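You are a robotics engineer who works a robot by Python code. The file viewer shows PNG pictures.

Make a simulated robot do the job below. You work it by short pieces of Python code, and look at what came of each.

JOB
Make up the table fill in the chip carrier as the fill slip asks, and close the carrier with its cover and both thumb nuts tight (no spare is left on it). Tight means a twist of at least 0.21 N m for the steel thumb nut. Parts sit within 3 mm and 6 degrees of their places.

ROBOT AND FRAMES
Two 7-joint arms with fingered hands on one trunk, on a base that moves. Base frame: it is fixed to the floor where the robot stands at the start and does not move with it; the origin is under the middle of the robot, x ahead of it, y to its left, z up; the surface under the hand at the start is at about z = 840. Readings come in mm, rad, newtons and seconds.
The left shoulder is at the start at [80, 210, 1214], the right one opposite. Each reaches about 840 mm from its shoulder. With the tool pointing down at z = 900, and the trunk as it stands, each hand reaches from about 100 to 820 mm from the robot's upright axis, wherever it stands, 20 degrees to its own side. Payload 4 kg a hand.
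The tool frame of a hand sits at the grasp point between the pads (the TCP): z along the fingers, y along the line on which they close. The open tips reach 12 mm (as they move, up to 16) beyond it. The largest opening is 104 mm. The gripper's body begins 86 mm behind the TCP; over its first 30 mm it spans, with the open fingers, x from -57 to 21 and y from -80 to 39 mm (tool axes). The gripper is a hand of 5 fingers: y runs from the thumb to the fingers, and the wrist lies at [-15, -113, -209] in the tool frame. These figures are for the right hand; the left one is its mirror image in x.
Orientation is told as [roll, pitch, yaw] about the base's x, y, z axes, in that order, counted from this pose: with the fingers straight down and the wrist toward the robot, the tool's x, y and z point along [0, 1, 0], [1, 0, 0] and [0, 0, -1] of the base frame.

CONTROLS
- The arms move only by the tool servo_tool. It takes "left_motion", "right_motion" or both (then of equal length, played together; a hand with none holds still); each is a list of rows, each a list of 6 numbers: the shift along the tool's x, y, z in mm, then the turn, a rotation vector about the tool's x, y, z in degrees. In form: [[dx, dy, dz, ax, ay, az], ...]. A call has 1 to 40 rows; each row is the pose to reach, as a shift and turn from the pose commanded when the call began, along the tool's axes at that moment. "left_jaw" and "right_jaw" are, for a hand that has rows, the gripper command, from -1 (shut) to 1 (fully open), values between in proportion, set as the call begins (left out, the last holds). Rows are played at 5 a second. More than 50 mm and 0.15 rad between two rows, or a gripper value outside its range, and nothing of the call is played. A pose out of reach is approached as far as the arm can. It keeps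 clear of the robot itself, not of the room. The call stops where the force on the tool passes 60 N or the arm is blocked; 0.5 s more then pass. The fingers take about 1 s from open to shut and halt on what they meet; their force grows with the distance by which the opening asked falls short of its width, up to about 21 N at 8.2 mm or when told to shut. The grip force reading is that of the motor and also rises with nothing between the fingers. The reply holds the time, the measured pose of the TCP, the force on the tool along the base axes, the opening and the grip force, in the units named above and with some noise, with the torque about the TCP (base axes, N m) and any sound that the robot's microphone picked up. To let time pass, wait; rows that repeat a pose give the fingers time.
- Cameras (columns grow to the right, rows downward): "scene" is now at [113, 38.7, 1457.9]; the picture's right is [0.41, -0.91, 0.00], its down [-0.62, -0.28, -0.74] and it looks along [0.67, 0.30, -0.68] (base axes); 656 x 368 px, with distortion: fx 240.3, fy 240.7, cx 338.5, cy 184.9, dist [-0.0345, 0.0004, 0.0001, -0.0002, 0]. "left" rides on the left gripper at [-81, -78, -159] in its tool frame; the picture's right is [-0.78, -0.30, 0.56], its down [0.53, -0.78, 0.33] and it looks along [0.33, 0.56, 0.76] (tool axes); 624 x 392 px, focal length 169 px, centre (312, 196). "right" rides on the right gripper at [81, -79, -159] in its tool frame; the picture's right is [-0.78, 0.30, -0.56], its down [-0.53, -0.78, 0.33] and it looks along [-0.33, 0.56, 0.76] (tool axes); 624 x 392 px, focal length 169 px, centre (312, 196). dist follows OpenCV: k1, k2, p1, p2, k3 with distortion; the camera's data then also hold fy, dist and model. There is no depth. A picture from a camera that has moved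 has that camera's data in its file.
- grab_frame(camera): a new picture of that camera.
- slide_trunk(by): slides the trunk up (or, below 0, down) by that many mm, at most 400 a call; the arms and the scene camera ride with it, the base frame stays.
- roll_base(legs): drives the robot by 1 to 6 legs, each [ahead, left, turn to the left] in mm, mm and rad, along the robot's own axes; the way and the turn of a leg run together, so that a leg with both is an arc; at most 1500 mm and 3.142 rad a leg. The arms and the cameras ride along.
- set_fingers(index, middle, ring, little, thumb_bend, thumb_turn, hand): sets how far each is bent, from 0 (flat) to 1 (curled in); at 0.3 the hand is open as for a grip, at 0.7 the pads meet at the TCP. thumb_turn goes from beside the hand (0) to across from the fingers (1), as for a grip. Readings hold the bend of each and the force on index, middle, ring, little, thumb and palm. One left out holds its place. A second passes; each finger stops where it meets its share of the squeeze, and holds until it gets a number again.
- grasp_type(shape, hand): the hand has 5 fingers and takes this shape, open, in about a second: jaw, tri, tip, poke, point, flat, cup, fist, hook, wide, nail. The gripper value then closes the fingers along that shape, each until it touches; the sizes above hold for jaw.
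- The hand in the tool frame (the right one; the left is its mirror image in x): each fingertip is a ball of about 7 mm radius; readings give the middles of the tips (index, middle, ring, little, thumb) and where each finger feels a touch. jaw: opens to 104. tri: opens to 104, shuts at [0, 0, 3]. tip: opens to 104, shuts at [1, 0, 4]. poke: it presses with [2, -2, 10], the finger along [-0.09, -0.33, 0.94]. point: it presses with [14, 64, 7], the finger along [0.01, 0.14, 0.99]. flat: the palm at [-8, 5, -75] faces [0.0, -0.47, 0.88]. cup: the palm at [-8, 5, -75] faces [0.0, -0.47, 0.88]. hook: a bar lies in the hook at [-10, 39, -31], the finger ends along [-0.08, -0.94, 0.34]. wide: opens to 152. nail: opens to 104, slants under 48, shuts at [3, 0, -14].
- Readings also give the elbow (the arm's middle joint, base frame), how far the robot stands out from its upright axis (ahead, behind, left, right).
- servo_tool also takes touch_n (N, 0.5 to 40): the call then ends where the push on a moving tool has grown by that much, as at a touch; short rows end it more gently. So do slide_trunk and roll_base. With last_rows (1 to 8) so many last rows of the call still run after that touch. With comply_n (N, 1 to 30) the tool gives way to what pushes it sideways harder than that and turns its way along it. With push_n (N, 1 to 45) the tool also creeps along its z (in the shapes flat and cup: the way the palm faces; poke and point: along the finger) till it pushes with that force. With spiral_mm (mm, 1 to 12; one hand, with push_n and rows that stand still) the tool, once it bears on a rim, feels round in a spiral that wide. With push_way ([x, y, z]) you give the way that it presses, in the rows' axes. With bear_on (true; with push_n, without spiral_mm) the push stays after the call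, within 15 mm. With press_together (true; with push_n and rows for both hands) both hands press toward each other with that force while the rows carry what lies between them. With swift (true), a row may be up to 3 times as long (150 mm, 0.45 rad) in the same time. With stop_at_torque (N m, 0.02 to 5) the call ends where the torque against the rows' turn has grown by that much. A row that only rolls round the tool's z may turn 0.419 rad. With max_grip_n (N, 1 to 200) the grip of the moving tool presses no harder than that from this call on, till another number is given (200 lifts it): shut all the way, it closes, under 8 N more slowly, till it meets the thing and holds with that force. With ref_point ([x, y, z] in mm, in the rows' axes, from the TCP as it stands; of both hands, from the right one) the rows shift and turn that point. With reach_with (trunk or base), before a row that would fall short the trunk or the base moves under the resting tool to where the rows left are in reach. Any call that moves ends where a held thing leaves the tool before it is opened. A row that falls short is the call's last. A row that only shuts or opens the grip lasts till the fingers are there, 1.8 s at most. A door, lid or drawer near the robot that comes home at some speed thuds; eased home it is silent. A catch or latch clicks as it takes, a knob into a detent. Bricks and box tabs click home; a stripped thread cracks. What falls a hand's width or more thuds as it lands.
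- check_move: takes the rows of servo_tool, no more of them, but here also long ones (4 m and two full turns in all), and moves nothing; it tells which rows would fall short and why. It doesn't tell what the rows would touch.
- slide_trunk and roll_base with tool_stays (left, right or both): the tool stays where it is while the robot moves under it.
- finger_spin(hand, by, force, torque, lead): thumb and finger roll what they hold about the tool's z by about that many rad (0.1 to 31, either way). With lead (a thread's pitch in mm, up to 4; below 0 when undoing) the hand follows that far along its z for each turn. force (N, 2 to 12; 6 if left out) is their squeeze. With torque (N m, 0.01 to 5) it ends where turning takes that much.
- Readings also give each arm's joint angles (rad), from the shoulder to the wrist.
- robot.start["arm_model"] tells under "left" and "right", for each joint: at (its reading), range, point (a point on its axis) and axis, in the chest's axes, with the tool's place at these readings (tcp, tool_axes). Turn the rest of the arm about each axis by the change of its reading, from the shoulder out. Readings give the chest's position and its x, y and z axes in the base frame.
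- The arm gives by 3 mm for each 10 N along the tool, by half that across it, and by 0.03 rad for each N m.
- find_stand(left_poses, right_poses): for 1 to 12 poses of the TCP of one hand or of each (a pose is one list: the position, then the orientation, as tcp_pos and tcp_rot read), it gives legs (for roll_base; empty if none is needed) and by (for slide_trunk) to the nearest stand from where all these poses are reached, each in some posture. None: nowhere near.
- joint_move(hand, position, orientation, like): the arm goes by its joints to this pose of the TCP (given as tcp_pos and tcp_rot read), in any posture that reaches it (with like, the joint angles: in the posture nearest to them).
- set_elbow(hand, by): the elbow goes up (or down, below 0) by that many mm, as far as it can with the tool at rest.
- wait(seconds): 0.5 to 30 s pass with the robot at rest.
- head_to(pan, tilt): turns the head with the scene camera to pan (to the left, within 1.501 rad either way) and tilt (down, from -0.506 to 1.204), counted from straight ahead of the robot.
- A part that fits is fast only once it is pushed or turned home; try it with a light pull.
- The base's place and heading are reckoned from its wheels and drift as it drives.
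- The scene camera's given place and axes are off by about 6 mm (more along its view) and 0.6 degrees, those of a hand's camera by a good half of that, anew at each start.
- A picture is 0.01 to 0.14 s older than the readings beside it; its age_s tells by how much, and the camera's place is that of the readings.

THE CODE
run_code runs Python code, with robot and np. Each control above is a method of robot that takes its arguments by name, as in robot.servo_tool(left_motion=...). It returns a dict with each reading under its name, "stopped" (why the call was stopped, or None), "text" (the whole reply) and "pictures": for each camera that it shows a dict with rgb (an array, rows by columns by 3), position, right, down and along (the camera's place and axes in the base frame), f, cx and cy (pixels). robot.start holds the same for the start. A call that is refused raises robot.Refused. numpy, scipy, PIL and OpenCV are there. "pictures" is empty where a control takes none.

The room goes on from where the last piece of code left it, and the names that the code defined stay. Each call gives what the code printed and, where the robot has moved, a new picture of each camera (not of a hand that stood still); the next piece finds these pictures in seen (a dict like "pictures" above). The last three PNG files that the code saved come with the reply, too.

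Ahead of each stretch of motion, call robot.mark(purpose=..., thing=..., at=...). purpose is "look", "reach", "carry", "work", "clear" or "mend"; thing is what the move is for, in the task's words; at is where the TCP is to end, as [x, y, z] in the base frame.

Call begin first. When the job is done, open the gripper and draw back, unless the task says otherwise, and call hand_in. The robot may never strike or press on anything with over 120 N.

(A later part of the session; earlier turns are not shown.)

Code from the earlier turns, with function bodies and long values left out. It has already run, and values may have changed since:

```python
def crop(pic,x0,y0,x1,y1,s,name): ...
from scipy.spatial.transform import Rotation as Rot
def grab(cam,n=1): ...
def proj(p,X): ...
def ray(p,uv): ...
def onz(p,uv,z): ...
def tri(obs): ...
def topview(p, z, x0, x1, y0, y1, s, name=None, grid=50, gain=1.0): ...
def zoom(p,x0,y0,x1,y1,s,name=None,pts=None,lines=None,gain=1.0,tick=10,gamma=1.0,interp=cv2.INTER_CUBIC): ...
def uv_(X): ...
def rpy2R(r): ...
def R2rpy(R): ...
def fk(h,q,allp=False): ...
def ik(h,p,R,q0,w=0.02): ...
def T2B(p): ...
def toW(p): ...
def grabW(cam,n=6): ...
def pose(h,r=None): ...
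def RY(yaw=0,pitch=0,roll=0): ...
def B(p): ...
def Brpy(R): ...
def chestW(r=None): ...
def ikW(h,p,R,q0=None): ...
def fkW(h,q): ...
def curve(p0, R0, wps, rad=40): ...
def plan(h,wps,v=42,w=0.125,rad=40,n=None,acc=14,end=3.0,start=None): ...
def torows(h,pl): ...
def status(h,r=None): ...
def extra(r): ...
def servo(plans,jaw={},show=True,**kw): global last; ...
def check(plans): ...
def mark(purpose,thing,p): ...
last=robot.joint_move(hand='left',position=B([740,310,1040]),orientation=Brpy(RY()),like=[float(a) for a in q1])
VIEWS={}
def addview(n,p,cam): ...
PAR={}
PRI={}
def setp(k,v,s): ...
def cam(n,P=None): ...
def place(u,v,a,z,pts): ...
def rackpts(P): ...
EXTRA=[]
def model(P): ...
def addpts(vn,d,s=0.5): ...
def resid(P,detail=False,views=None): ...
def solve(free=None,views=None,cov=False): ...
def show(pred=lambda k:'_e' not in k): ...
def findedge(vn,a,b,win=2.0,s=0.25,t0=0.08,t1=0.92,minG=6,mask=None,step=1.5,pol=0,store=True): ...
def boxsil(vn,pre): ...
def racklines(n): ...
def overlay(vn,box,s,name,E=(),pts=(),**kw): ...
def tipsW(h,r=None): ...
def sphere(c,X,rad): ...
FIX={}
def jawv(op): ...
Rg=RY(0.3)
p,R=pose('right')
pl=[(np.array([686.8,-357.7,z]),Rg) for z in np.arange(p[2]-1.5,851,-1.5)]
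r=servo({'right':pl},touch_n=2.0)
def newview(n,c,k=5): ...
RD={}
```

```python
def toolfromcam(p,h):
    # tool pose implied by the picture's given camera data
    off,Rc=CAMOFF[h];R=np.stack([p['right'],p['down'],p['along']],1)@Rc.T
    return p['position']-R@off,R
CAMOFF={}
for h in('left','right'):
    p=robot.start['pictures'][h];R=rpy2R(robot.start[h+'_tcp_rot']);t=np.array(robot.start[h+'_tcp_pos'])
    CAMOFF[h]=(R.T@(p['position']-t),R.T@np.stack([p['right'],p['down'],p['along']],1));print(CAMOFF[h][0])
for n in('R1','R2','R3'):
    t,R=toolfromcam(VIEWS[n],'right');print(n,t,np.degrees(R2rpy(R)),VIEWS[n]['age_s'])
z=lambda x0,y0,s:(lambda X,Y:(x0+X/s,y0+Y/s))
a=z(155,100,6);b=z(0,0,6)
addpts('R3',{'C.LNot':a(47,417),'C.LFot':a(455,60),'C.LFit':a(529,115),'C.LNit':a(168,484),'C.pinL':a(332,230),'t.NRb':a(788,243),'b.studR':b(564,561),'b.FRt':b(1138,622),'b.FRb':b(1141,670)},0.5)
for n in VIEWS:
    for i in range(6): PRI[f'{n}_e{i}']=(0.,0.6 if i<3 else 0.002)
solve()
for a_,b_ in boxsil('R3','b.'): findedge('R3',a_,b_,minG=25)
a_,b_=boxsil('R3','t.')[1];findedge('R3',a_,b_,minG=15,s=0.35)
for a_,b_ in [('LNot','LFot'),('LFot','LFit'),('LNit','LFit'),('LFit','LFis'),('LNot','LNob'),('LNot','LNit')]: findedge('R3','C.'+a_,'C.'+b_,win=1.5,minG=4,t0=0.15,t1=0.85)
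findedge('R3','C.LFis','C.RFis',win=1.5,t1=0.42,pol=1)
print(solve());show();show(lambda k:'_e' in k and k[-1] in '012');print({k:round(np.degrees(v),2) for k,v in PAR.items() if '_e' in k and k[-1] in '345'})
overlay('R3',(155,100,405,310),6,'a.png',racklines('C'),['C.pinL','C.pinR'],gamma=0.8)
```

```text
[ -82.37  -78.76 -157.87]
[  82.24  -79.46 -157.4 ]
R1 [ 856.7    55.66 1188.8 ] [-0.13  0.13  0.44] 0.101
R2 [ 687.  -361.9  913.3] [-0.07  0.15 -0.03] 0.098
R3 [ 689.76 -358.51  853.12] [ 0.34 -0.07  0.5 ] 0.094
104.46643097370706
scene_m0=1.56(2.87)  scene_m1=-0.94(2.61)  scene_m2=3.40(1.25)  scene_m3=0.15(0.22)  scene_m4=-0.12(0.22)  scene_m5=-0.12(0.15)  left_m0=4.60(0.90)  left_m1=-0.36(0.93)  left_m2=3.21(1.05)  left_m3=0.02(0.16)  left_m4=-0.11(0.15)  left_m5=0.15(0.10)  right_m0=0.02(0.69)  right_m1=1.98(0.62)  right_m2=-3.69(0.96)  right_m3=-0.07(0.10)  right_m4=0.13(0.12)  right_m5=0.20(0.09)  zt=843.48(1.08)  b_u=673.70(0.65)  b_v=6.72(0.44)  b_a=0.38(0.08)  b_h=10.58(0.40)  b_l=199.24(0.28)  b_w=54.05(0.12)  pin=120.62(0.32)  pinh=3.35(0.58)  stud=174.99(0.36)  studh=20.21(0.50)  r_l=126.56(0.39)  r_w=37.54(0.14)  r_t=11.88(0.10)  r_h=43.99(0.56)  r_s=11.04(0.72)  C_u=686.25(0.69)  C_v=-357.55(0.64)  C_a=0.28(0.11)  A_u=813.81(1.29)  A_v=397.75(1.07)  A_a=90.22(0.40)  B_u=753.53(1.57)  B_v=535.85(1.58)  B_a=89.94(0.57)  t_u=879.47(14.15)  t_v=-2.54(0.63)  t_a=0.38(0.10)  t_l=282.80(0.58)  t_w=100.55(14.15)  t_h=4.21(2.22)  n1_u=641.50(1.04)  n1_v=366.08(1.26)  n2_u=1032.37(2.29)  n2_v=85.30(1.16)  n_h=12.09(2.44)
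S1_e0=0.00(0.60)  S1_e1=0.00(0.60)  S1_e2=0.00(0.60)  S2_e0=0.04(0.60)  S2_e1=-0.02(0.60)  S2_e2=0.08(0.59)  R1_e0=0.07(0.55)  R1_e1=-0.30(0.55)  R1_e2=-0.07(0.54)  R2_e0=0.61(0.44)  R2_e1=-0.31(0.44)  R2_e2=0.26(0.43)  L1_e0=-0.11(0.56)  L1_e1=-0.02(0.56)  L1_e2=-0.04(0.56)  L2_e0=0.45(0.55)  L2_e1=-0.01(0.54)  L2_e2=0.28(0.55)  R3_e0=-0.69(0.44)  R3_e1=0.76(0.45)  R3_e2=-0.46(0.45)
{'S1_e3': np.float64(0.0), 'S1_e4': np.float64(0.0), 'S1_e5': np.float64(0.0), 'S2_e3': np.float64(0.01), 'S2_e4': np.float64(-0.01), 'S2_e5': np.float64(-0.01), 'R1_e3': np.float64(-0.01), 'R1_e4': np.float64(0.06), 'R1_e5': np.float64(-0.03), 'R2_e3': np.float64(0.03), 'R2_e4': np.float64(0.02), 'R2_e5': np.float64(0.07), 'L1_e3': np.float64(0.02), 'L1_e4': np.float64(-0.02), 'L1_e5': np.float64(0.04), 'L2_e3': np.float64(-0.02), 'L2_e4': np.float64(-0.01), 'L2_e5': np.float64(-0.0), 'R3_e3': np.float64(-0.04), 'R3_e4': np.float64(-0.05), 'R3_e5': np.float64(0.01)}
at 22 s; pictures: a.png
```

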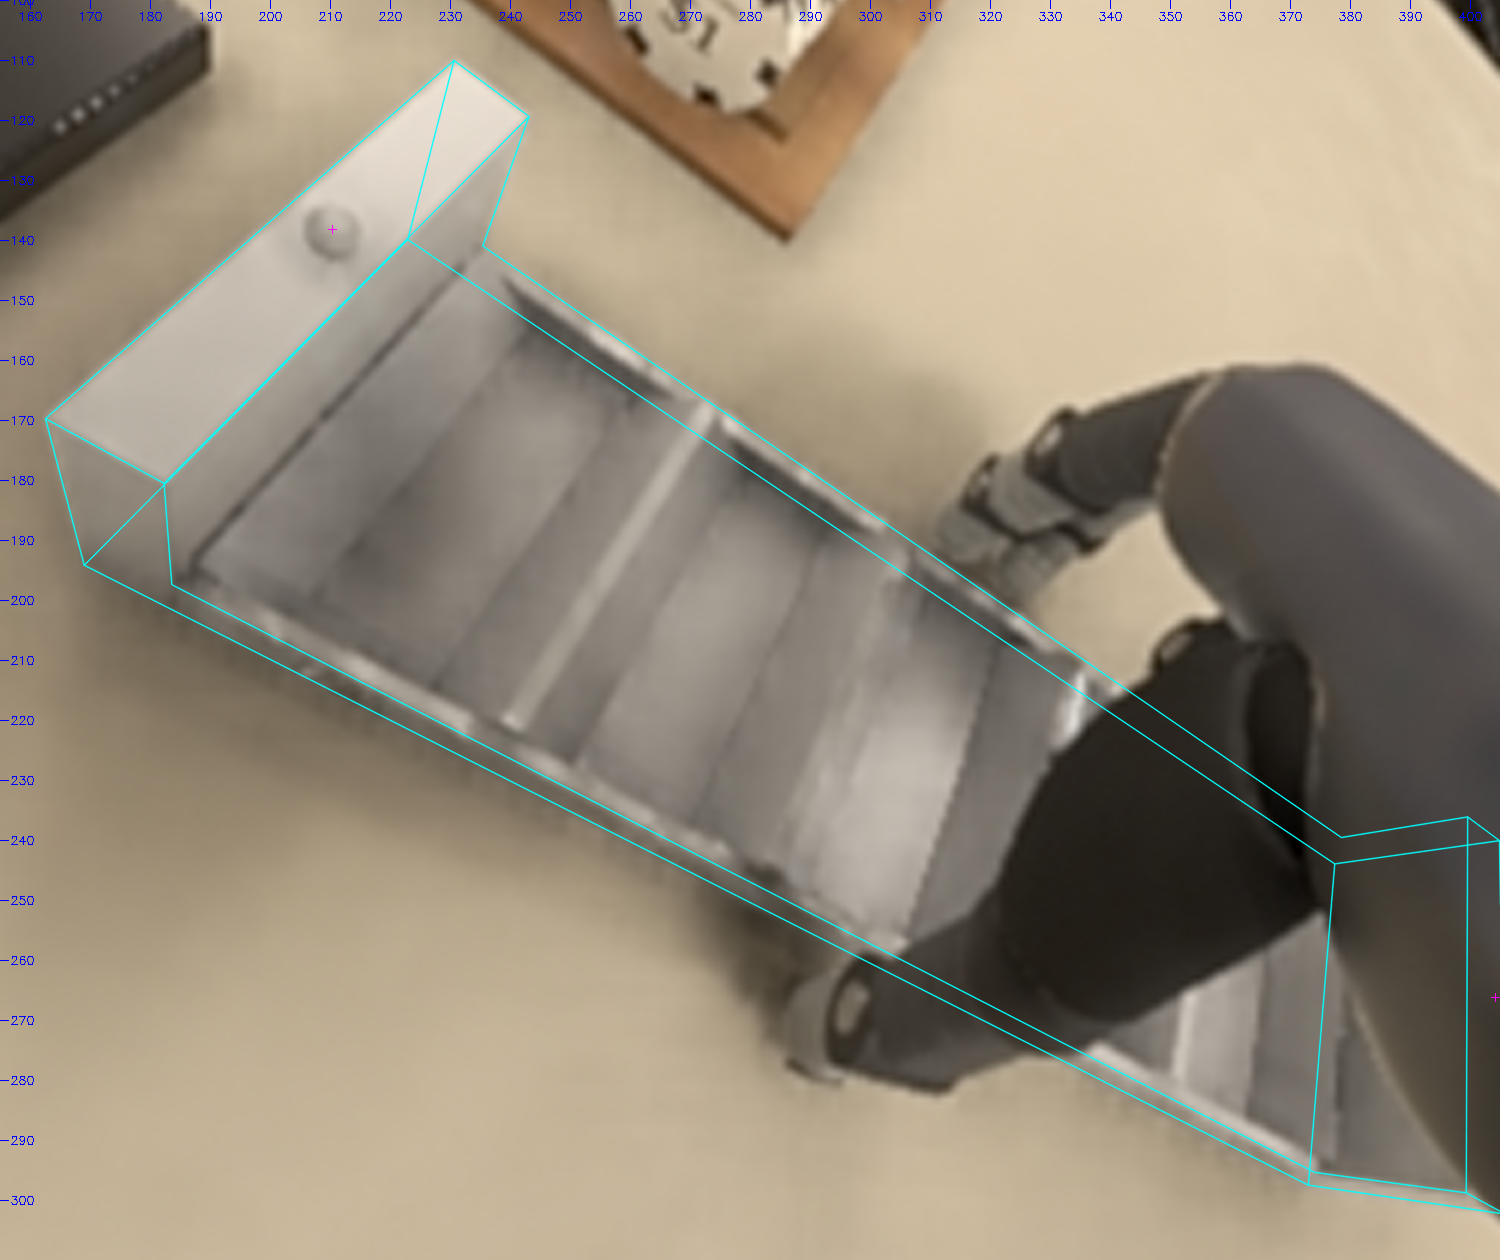

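```python
r=robot.check_move(right_motion=[[0,0,-1,0,0,0]]);print(r.keys());print(r['text'])
for h in('left','right'):
    T,R,_=fkW(h,last[h+'_joint angles']);print(h,'fk',T,np.degrees(R2rpy(R)));print(status(h))
    p=toW(robot.grab_frame(camera=h)['pictures'][h]);t,R=toolfromcam(p,h);print('cam',t,np.degrees(R2rpy(R)))
    p=robot.start['pictures'][h];print(np.array(p['position']), robot.start[h+'_tcp_pos'])
print({k:(toW(v)['position']) for k,v in seen.items()})
print({k:(toW(v)['position']) for k,v in last['pictures'].items()})
```

```text
dict_keys(['stopped', 'text', 'every row is in reach', 'right fingertips at the last pose, as now bent (base frame)', 'pictures'])
every row is in reach
right fingertips at the last pose, as now bent (base frame): [[800.0, -164.0, 849.0], [804.0, -179.0, 849.0], [751.0, -210.0, 908.0], [753.0, -222.0, 915.0], [702.0, -197.0, 850.0]]
left fk [ 738.35  306.77 1041.92] [ 0.11 -0.27  0.01]
left p=[ 742.3  309.9 1040.7] rpy=[-0.06 -0.11  0.06] F=[ 1.5 -1.2  0.3] T=[ 0.02 -0.03  0.02] open=103.6 grip=0.2 ff=[0.0, 0.1, 0.1, 0.0, 0.0, 0.0] elbow=[ 425.  388. 1036.] q=[ 1.21  0.56 -1.05  2.14  0.52 -1.68  0.19]
cam [ 741.22  310.18 1041.32] [-0.19 -0.2   0.02]
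[ 263.9  304.9 1285.9] [342.5, 386.8, 1127.7]
right fk [ 685.66 -360.    852.5 ] [ 0.49 -0.21  0.53]
right p=[ 688.1 -357.   852.1] rpy=[ 0.46 -0.11  0.52] F=[-0.1 -0.1 -0.8] T=[-0.05  0.    0.01] open=87.2 grip=0.0 ff=[0.1, 0.0, 0.0, 0.0, 0.1, 0.0] elbow=[ 372. -162.  996.] q=[ 0.17 -0.03  0.65  1.75  0.5  -1.29 -0.85]
cam [ 689.76 -358.51  853.12] [ 0.34 -0.07  0.5 ]
[ 466.5  102.8 1265.6] [545.8, 20.4, 1108.2]
{'scene': array([ 416.33,   32.37, 1516.7 ]), 'right': array([ 609.4 , -277.92, 1010.9 ]), 'left': array([ 661.94,  228.3 , 1199.2 ])}
{}
at 22 s; pictures: scene
```

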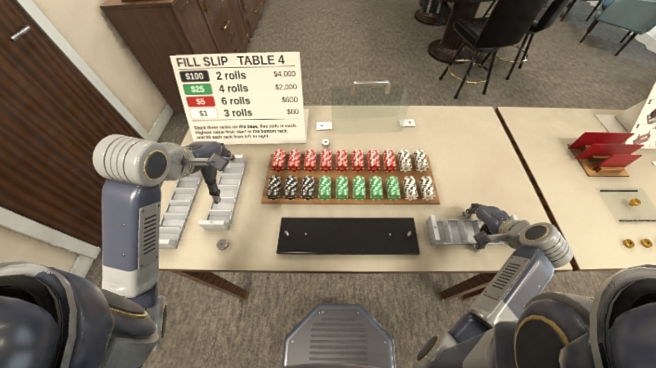

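```python
mark('reach','first chip rack',[687,-357.3,853.3])
p,R=pose('right')
tp=p+[-1.0,-0.3,1.2]
r=servo({'right':[(tp,R)]*2},jaw={'right':-1},max_grip_n=18)
print(r['right_fingertips']);print([l for l in r['text'].split('\n') if 'touch' in l])
```

```text
t 23.1 rows 2 stopped None right joints allow a turn about the tool's z of: [4.189, -1.222]
  right p=[ 686.7 -358.3  853.1] rpy=[ 0.46 -0.11  0.52] F=[ 1.7 -0.5  0.2] T=[-0.01  0.01  0.01] open=72.7 grip=0.0 ff=[0.4, 0.9, 0.1, 0.1, 0.8, 0.0] elbow=[ 372. -161.  996.] q=[ 0.18 -0.02  0.66  1.75  0.5  -1.3  -0.86]
[[8.1, 44.0, 3.7], [-9.1, 42.2, 3.8], [-24.9, -6.7, -55.0], [-37.8, -8.2, -61.2], [-0.2, -45.3, 3.0]]
['right_touch: [[7.9, 36.3, 3.9], [-8.8, 37.5, 4.1], -, -, [-0.3, -38.7, 3.1]]']
at 23 s; pictures: scene, right
```

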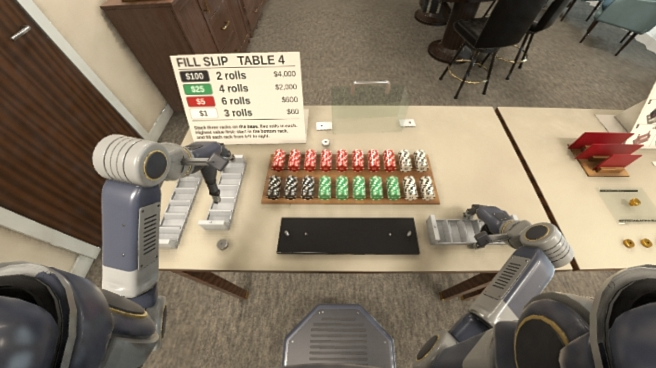

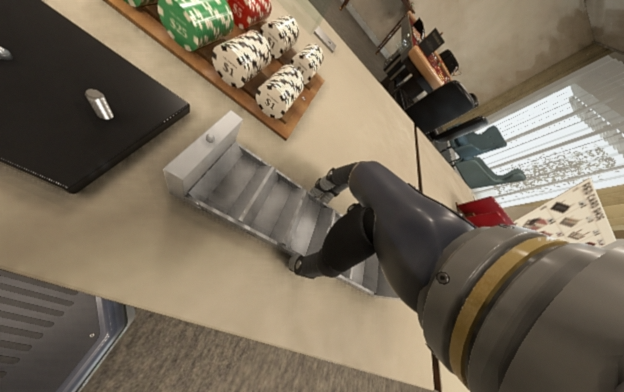

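```python
p,R=pose('right')
mark('carry','first chip rack',p+[0,0,48])
r=servo({'right':[(p,R)]*2+plan('right',[(p+[0,0,48],R)],v=16,acc=5)})
print(r['right_fingertips']);print(r['right_touch'] if 'right_touch' in r else None)
```

```text
t 25.1 rows 8 stopped None right joints allow a turn about the tool's z of: [4.189, -0.873]
  right p=[ 687.3 -358.1  901.1] rpy=[ 0.23 -0.11  0.57] F=[-0.1  0.5 -1.7] T=[-0.    0.03 -0.01] open=69.8 grip=18.0 ff=[8.6, 8.8, 0.1, 0.0, 17.5, 0.0] elbow=[ 392. -167.  994.] q=[ 0.19  0.04  0.67  1.87  0.46 -1.46 -0.81]
[[8.2, 41.9, 4.4], [-9.1, 42.2, 3.8], [-24.9, -4.8, -64.8], [-37.1, -4.7, -70.4], [-0.4, -41.9, 3.3]]
[[8.7, 37.9, 3.9], [-9.3, 37.7, 4.0], None, None, [1.0, -37.1, 3.9]]
at 25 s; pictures: scene, right
```

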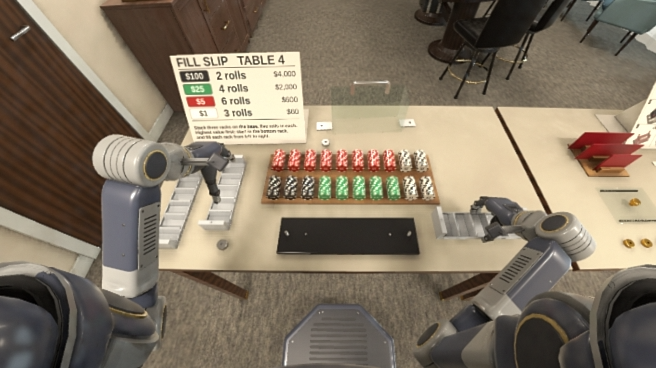

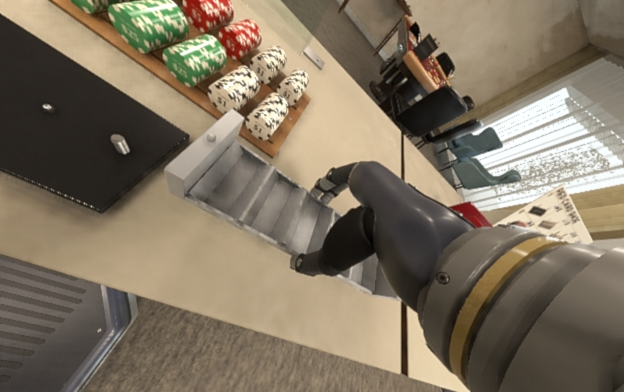

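```python
newview('R4','right')
mark('carry','first chip rack',[673.7,6.7,878])
r=servo({'right':plan('right',[([674,0,901],RY(0.4),25),([673.7,6.7,878],RY(0.4))])})
newview('R5','right');newview('S5','scene');newview('L5','left')
def rigid(P,n,pts):
    R=Rot.from_euler('xyz',[P[n+'_rx'],P[n+'_ry'],P[n+'_a']]).as_matrix();t=np.array([P[n+'_u'],P[n+'_v'],P[n+'_z']])
    return {n+'.'+k:t+R@np.array(v) for k,v in pts.items()}
HELD={}
def addheld(n,p,a,fn=rackpts,s=(5,0.04,0.03)):
    for k,v in zip('uvz',p): setp(f'{n}_{k}',v,s[0])
    setp(n+'_a',a,s[1]);setp(n+'_rx',0,s[2]);setp(n+'_ry',0,s[2]);HELD[n]=fn
def heldpts(P):
    M={}
    for n,fn in HELD.items(): M.update(rigid(P,n,fn(P)))
    return M
EXTRA.append(heldpts)
p,R=pose('right');addheld('H5',p+[0,0,-10],0.007)
baseE=[('b.FLt','b.FRt','b.NRt','b.NLt','b.FLt'),('b.sbR','b.studR'),('b.sbL','b.studL')]
overlay('R5',(60,40,410,320),4.5,'a.png',racklines('H5')+baseE,['H5.pinL','b.pinL'],gamma=0.8)
overlay('L5',(400,130,624,320),6,'b.png',racklines('H5')+baseE,['H5.pinL','b.pinL'],gamma=0.8)
overlay('S5',(265,195,435,270),9,'c.png',racklines('H5')+baseE,['H5.pinL','H5.pinR'],gamma=0.8)
```

```text
t 28.4 rows 13 stopped stopped in row 13 (right hand): the held thing left the tool; the commanded pose is now the measured one right joints allow a turn about the tool's z of: [1.047, -4.363] | stopped in row 13 (right hand): the held thing left the tool; the commanded pose is now the measured one
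  right p=[672.7   8.1 878.5] rpy=[ 0.11 -0.17  0.46] F=[-0.4 -0.5  0.1] T=[-0.01 -0.01  0.  ] open=22.3 grip=17.9 ff=[0.0, 0.1, 0.0, 0.0, 0.0, 0.0] elbow=[ 345. -202.  996.] q=[-0.33 -0.12 -0.42  1.91 -0.48 -1.32  0.74]
at 29 s; pictures: scene, right, a.png, b.png, c.png
```

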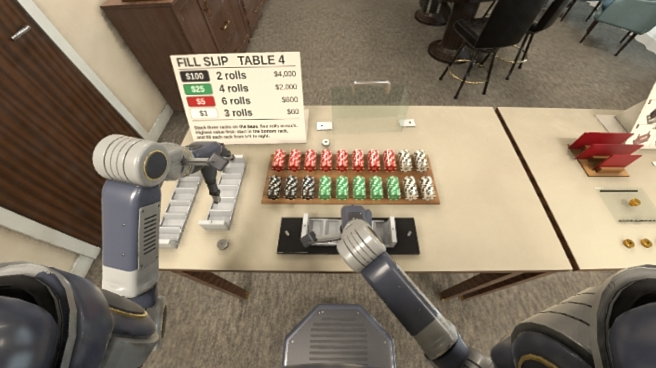

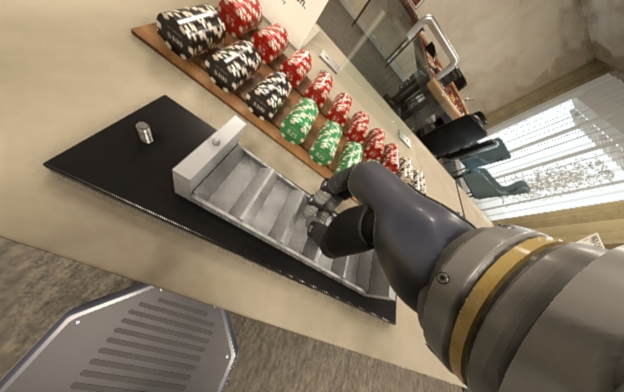

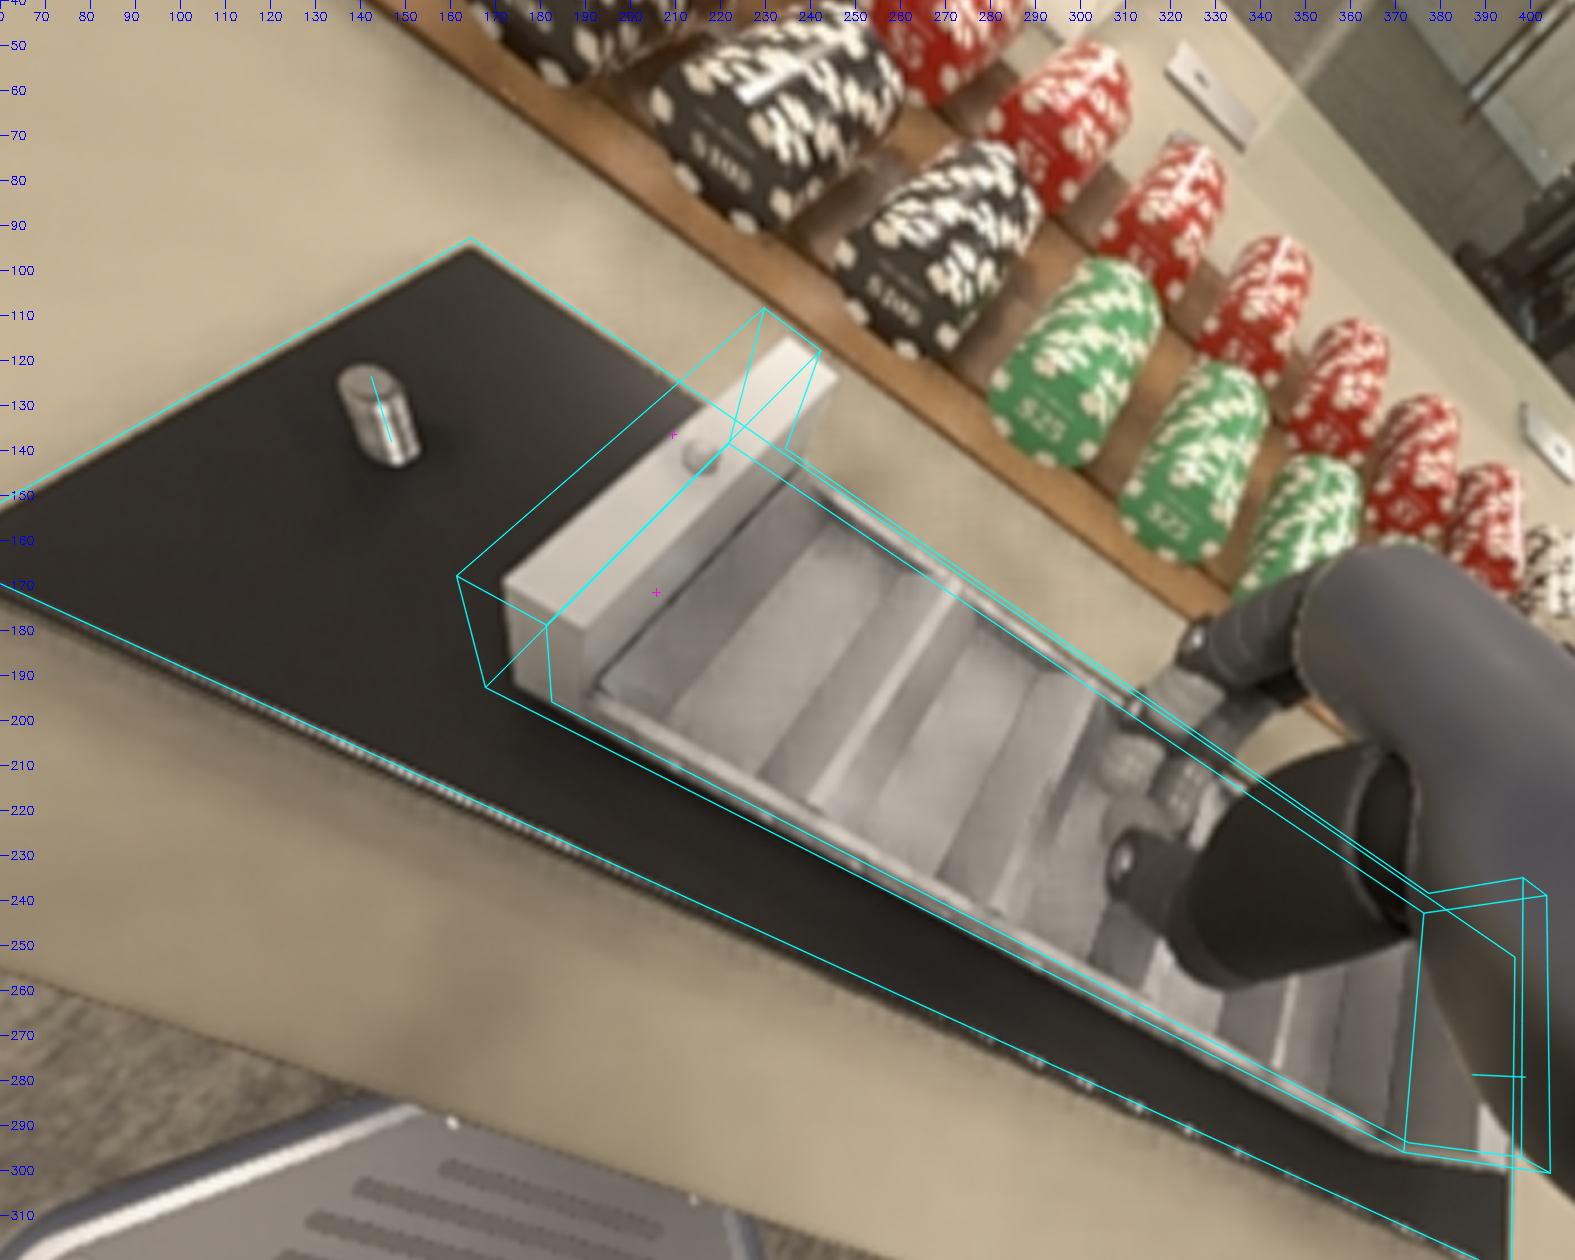

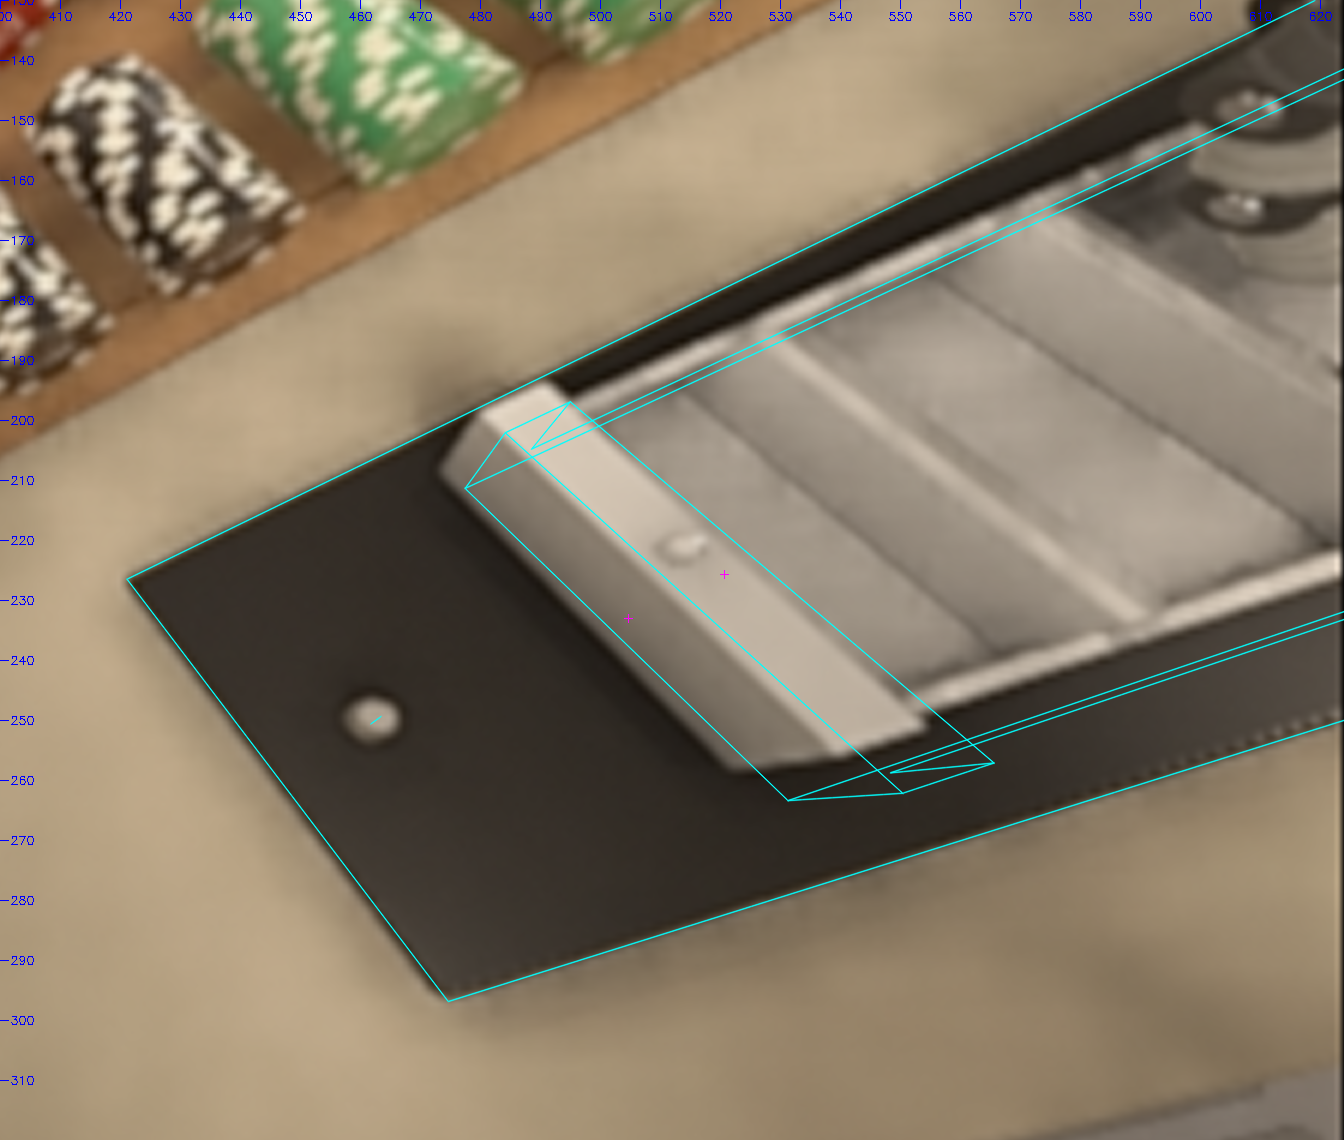

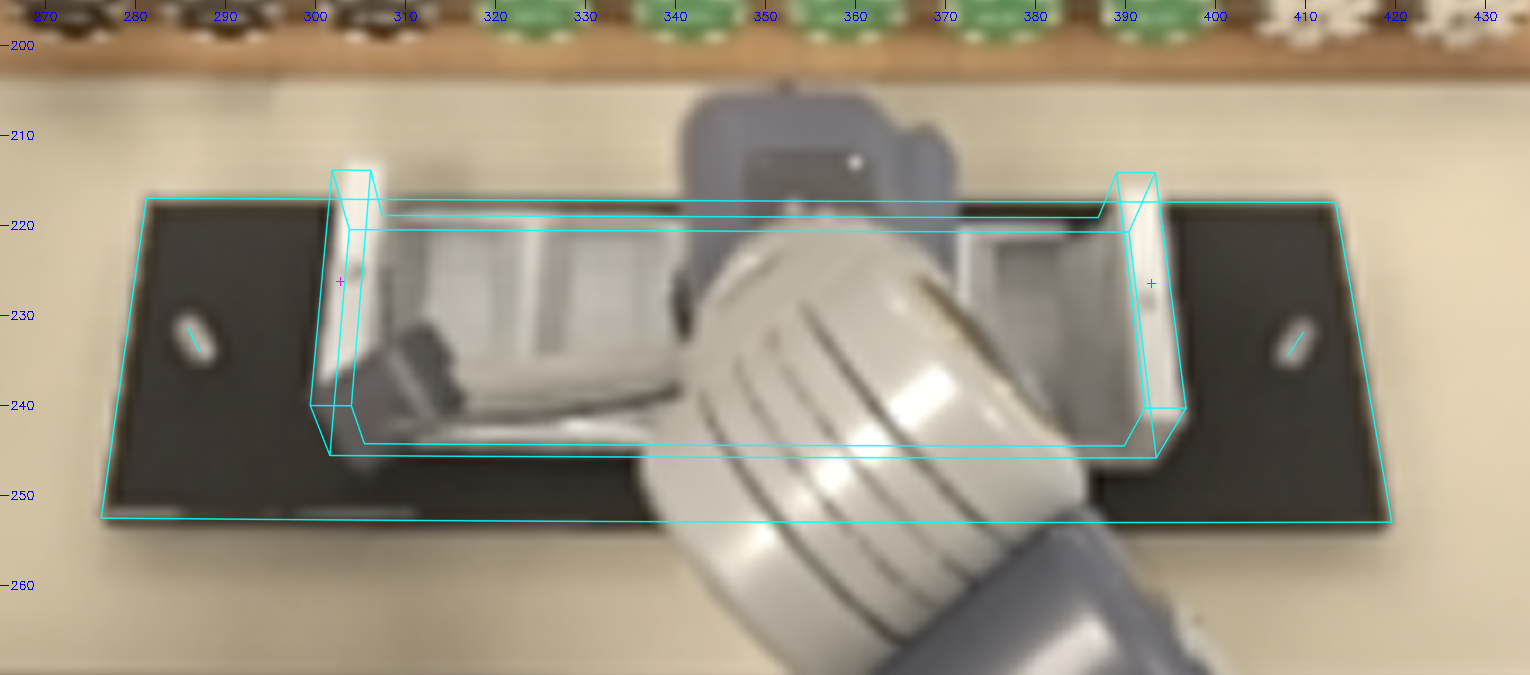

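```python
a=z(60,40,4.5);b=z(400,130,6);c=z(265,195,9)
addpts('R5',{'H5.LNot':a(502,581),'H5.LFot':a(793,336),'H5.LFit':a(840,376),'H5.LNit':a(582,627),'H5.pinL':a(703,455),'H5.LNob':a(514,682),'b.studL':a(364,382),'b.FLt':a(470,246)},0.5)
addpts('L5',{'H5.LFot':b(479,409),'H5.LFit':b(543,379),'H5.LNot':b(841,757),'H5.LNit':b(930,728),'H5.pinL':b(685,546),'H5.LNob':b(731,773),'H5.LFob':b(438,471),'b.studL':b(373,719)},0.5)
addpts('S5',{'H5.pinL':c(354,270),'H5.pinR':c(1149,302),'H5.RFot':c(1160,187),'H5.RFit':c(1120,187),'H5.LFot':c(341,160),'H5.LFit':c(383,160)},0.4)
for k in('u','v','z'): PRI['H5_'+k]=(PRI['H5_'+k][0],20)
solve(lambda k:k.startswith(('H5','R5','L5','S5')),views=['R5','L5','S5'])
for vn in('R5','L5','S5'):
    for a_,b_ in boxsil(vn,'b.'):
        if vn=='S5' and a_[2]==b_[2]: 
            findedge(vn,a_,b_,minG=25,t0=0.03,t1=0.15);continue
        if vn=='R5' and a_[3]=='R': continue
        far=a_[2]=='F' and b_[2]=='F'
        findedge(vn,a_,b_,minG=25,t1=0.15 if far else 0.92,t0=0.02 if far else 0.08)
for a_,b_ in [('LNot','LFot'),('LFot','LFit'),('LNit','LFit'),('LNot','LNob')]: findedge('R5','H5.'+a_,'H5.'+b_,win=1.5,minG=4,t0=0.15,t1=0.85)
findedge('R5','H5.LNob','H5.RNob',win=2,minG=10)
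findedge('L5','H5.LNis','H5.RNis',win=2,minG=20);findedge('L5','H5.LFis','H5.RFis',win=2,minG=20,t1=0.4)
for a_,b_ in [('LNot','LFot'),('LNit','LFit'),('LNob','LFob'),('LNot','LNit'),('LNot','LNob')]: findedge('L5','H5.'+a_,'H5.'+b_,win=1.5,minG=4,t0=0.15,t1=0.85)
solve();show(lambda k:k.startswith(('H5','b_','zt','r_','R5','pin')))
overlay('R5',(130,100,410,320),5.5,'a.png',racklines('H5')+baseE,['H5.pinL','b.pinL'],gamma=0.7)
addheld('H4',[687,-358,891.3],0.006)
overlay('R4',(155,100,405,310),6,'b.png',racklines('H4'),['H4.pinL'],gamma=0.8)
zoom(VIEWS['R4'],270,160,370,290,10,'c.png',gamma=0.7)
```

```text
zt=842.93(0.96)  b_u=673.56(0.59)  b_v=7.14(0.42)  b_a=0.35(0.06)  b_h=11.05(0.36)  b_l=199.29(0.23)  b_w=54.01(0.11)  pin=120.88(0.26)  pinh=3.60(0.47)  r_l=127.16(0.28)  r_w=37.75(0.10)  r_t=12.00(0.08)  r_h=44.22(0.39)  r_s=11.06(0.55)  R5_e0=0.06(0.19)  R5_e1=-0.17(0.19)  R5_e2=-0.06(0.19)  R5_e3=0.00(0.00)  R5_e4=-0.00(0.00)  R5_e5=-0.00(0.00)  H5_u=676.52(0.62)  H5_v=7.32(0.49)  H5_z=856.79(1.10)  H5_a=-0.98(0.11)  H5_rx=1.52(0.22)  H5_ry=-0.21(0.22)
at 29 s; pictures: a.png, b.png, c.png
```

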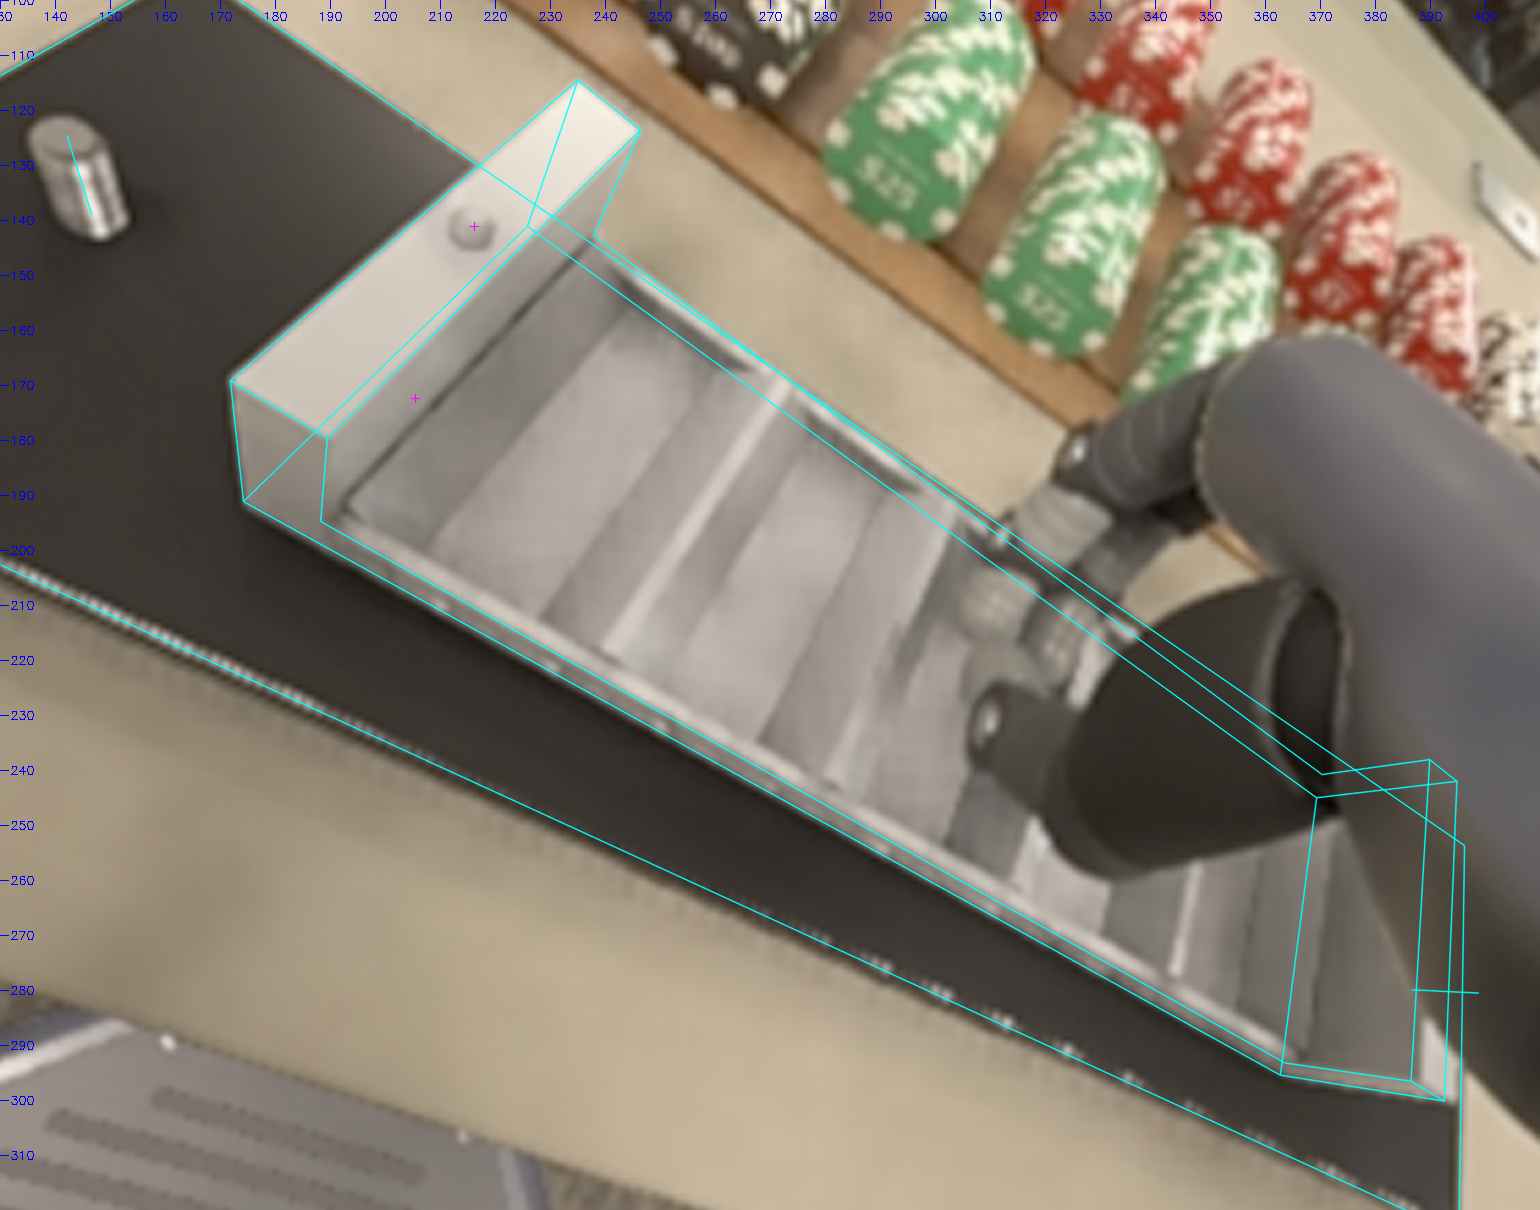

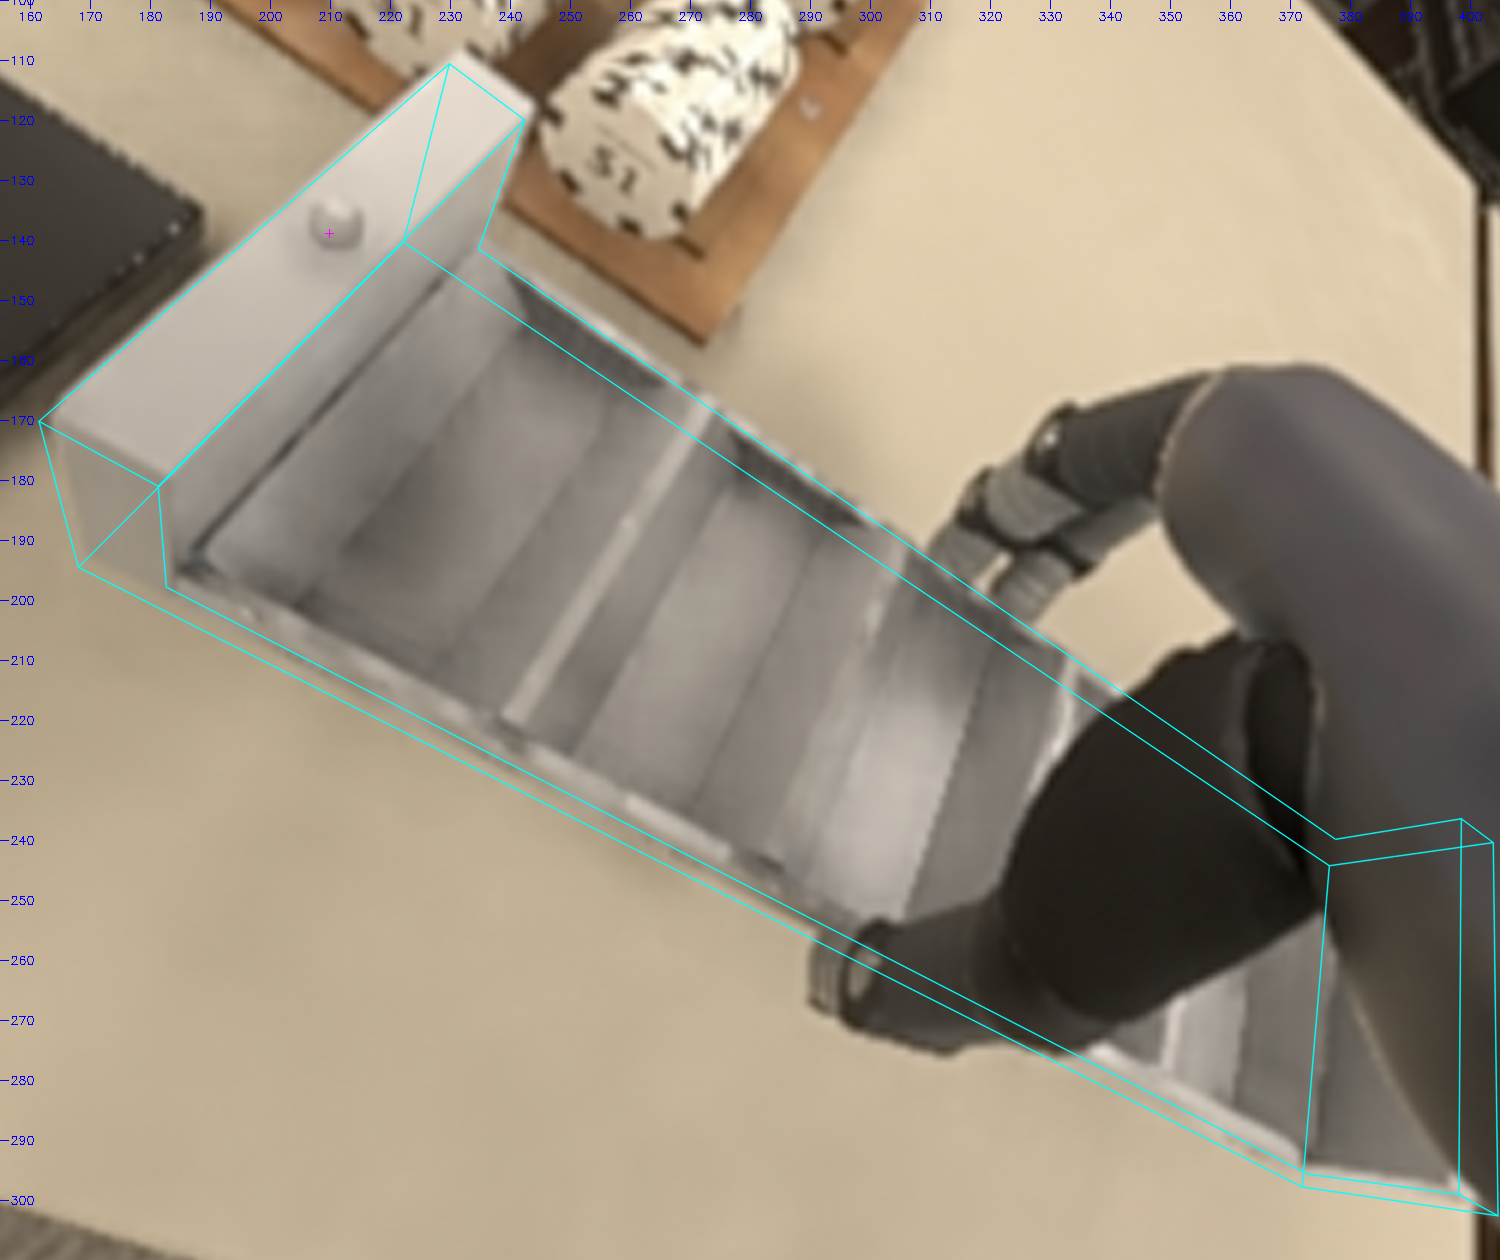

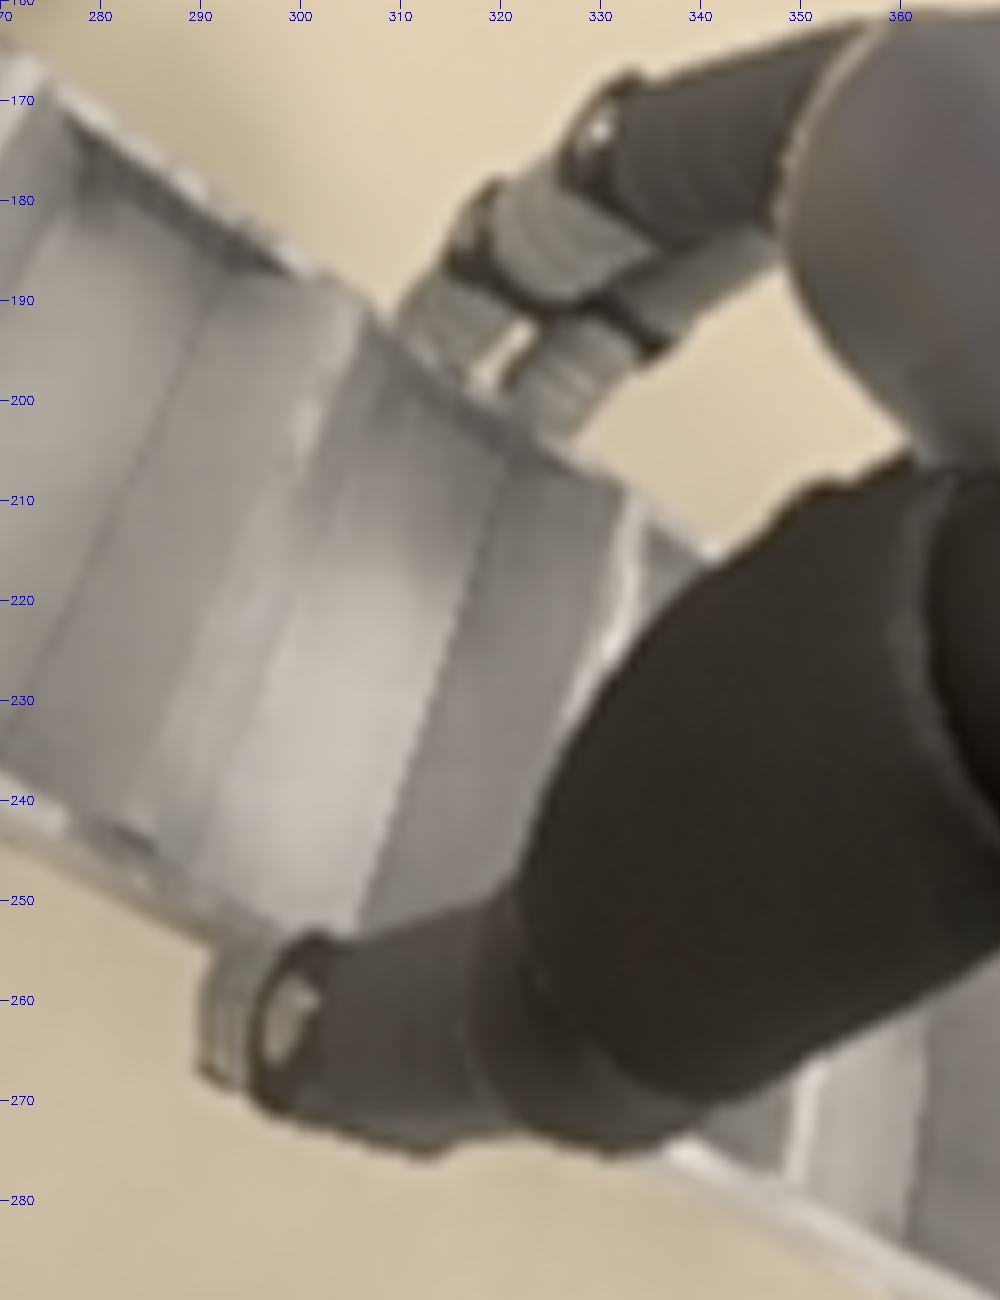

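```python
a=z(155,100,6)
addpts('R4',{'H4.LNot':a(53,411),'H4.LFot':a(463,50),'H4.LFit':a(537,104),'H4.LNit':a(170,477),'H4.pinL':a(336,222)},0.5)
fr=lambda k:k.startswith(('H4','R4'))
for i in range(6): PRI[f'R4_e{i}']=(0.,0.6 if i<3 else 0.002)
for a_,b_ in boxsil('R4','b.'):
    if a_[3]=='L' and b_[3]=='L': continue
    findedge('R4',a_,b_,minG=25,win=3,t1=0.92 if a_[3]=='L' else 0.92)
solve(fr,views=['R4'])
for a_,b_ in [('LNot','LFot'),('LFot','LFit'),('LNit','LFit'),('LNot','LNob'),('LNot','LNit')]: findedge('R4','H4.'+a_,'H4.'+b_,win=1.5,minG=4,t0=0.15,t1=0.85)
findedge('R4','H4.LFis','H4.RFis',win=2,t1=0.42,minG=5);findedge('R4','H4.RNit','H4.RNis',win=2,minG=5)
solve(fr,views=['R4']);show(lambda k:k.startswith('H4'))
def intool(vn,h,X):
    # point in the tool frame through the camera alone
    c=cam(vn);P0={k:(0. if '_e' in k else v) for k,v in PAR.items()};c0=cam(vn,P0)
    Rc=np.stack([c['right'],c['down'],c['along']],1);R0=np.stack([c0['right'],c0['down'],c0['along']],1)
    Xn=c0['position']+R0@(Rc.T@(X-c['position']));t,R=toolfromcam(VIEWS[vn],h);return R.T@(Xn-t)
M=model(PAR)
for vn,n in(('R3','C'),('R4','H4')):
    print(vn,[intool(vn,'right',(M[f'{n}.L{f}ob']+M[f'{n}.R{f}ob'])/2).round(1) for f in 'NF'],[intool(vn,'right',M[f'{n}.hole{e}']).round(1) for e in 'LR'])
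overlay('R4',(155,100,405,310),6,'b.png',racklines('H4'),['H4.pinL'],gamma=0.8)
zoom(VIEWS['R5'],165,105,320,260,9,'c.png',gamma=0.9)
```

```text
H4_u=688.76(0.51)  H4_v=-357.10(0.49)  H4_z=888.81(1.26)  H4_a=0.23(0.14)  H4_rx=1.62(0.40)  H4_ry=-1.41(0.39)
R3 [array([  0.9, -39. ,   9.4]), array([ 0.8, 36.5,  9.3])] [array([121.8,  -1.1,  10. ]), array([-120. ,   -1.4,    8.7])]
R4 [array([  2.6, -37.1,  13.2]), array([ 2.2, 38.4, 11.4])] [array([123.3,   1.1,   9.4]), array([-118.4,    0.2,   15.2])]
at 29 s; pictures: b.png, c.png
```

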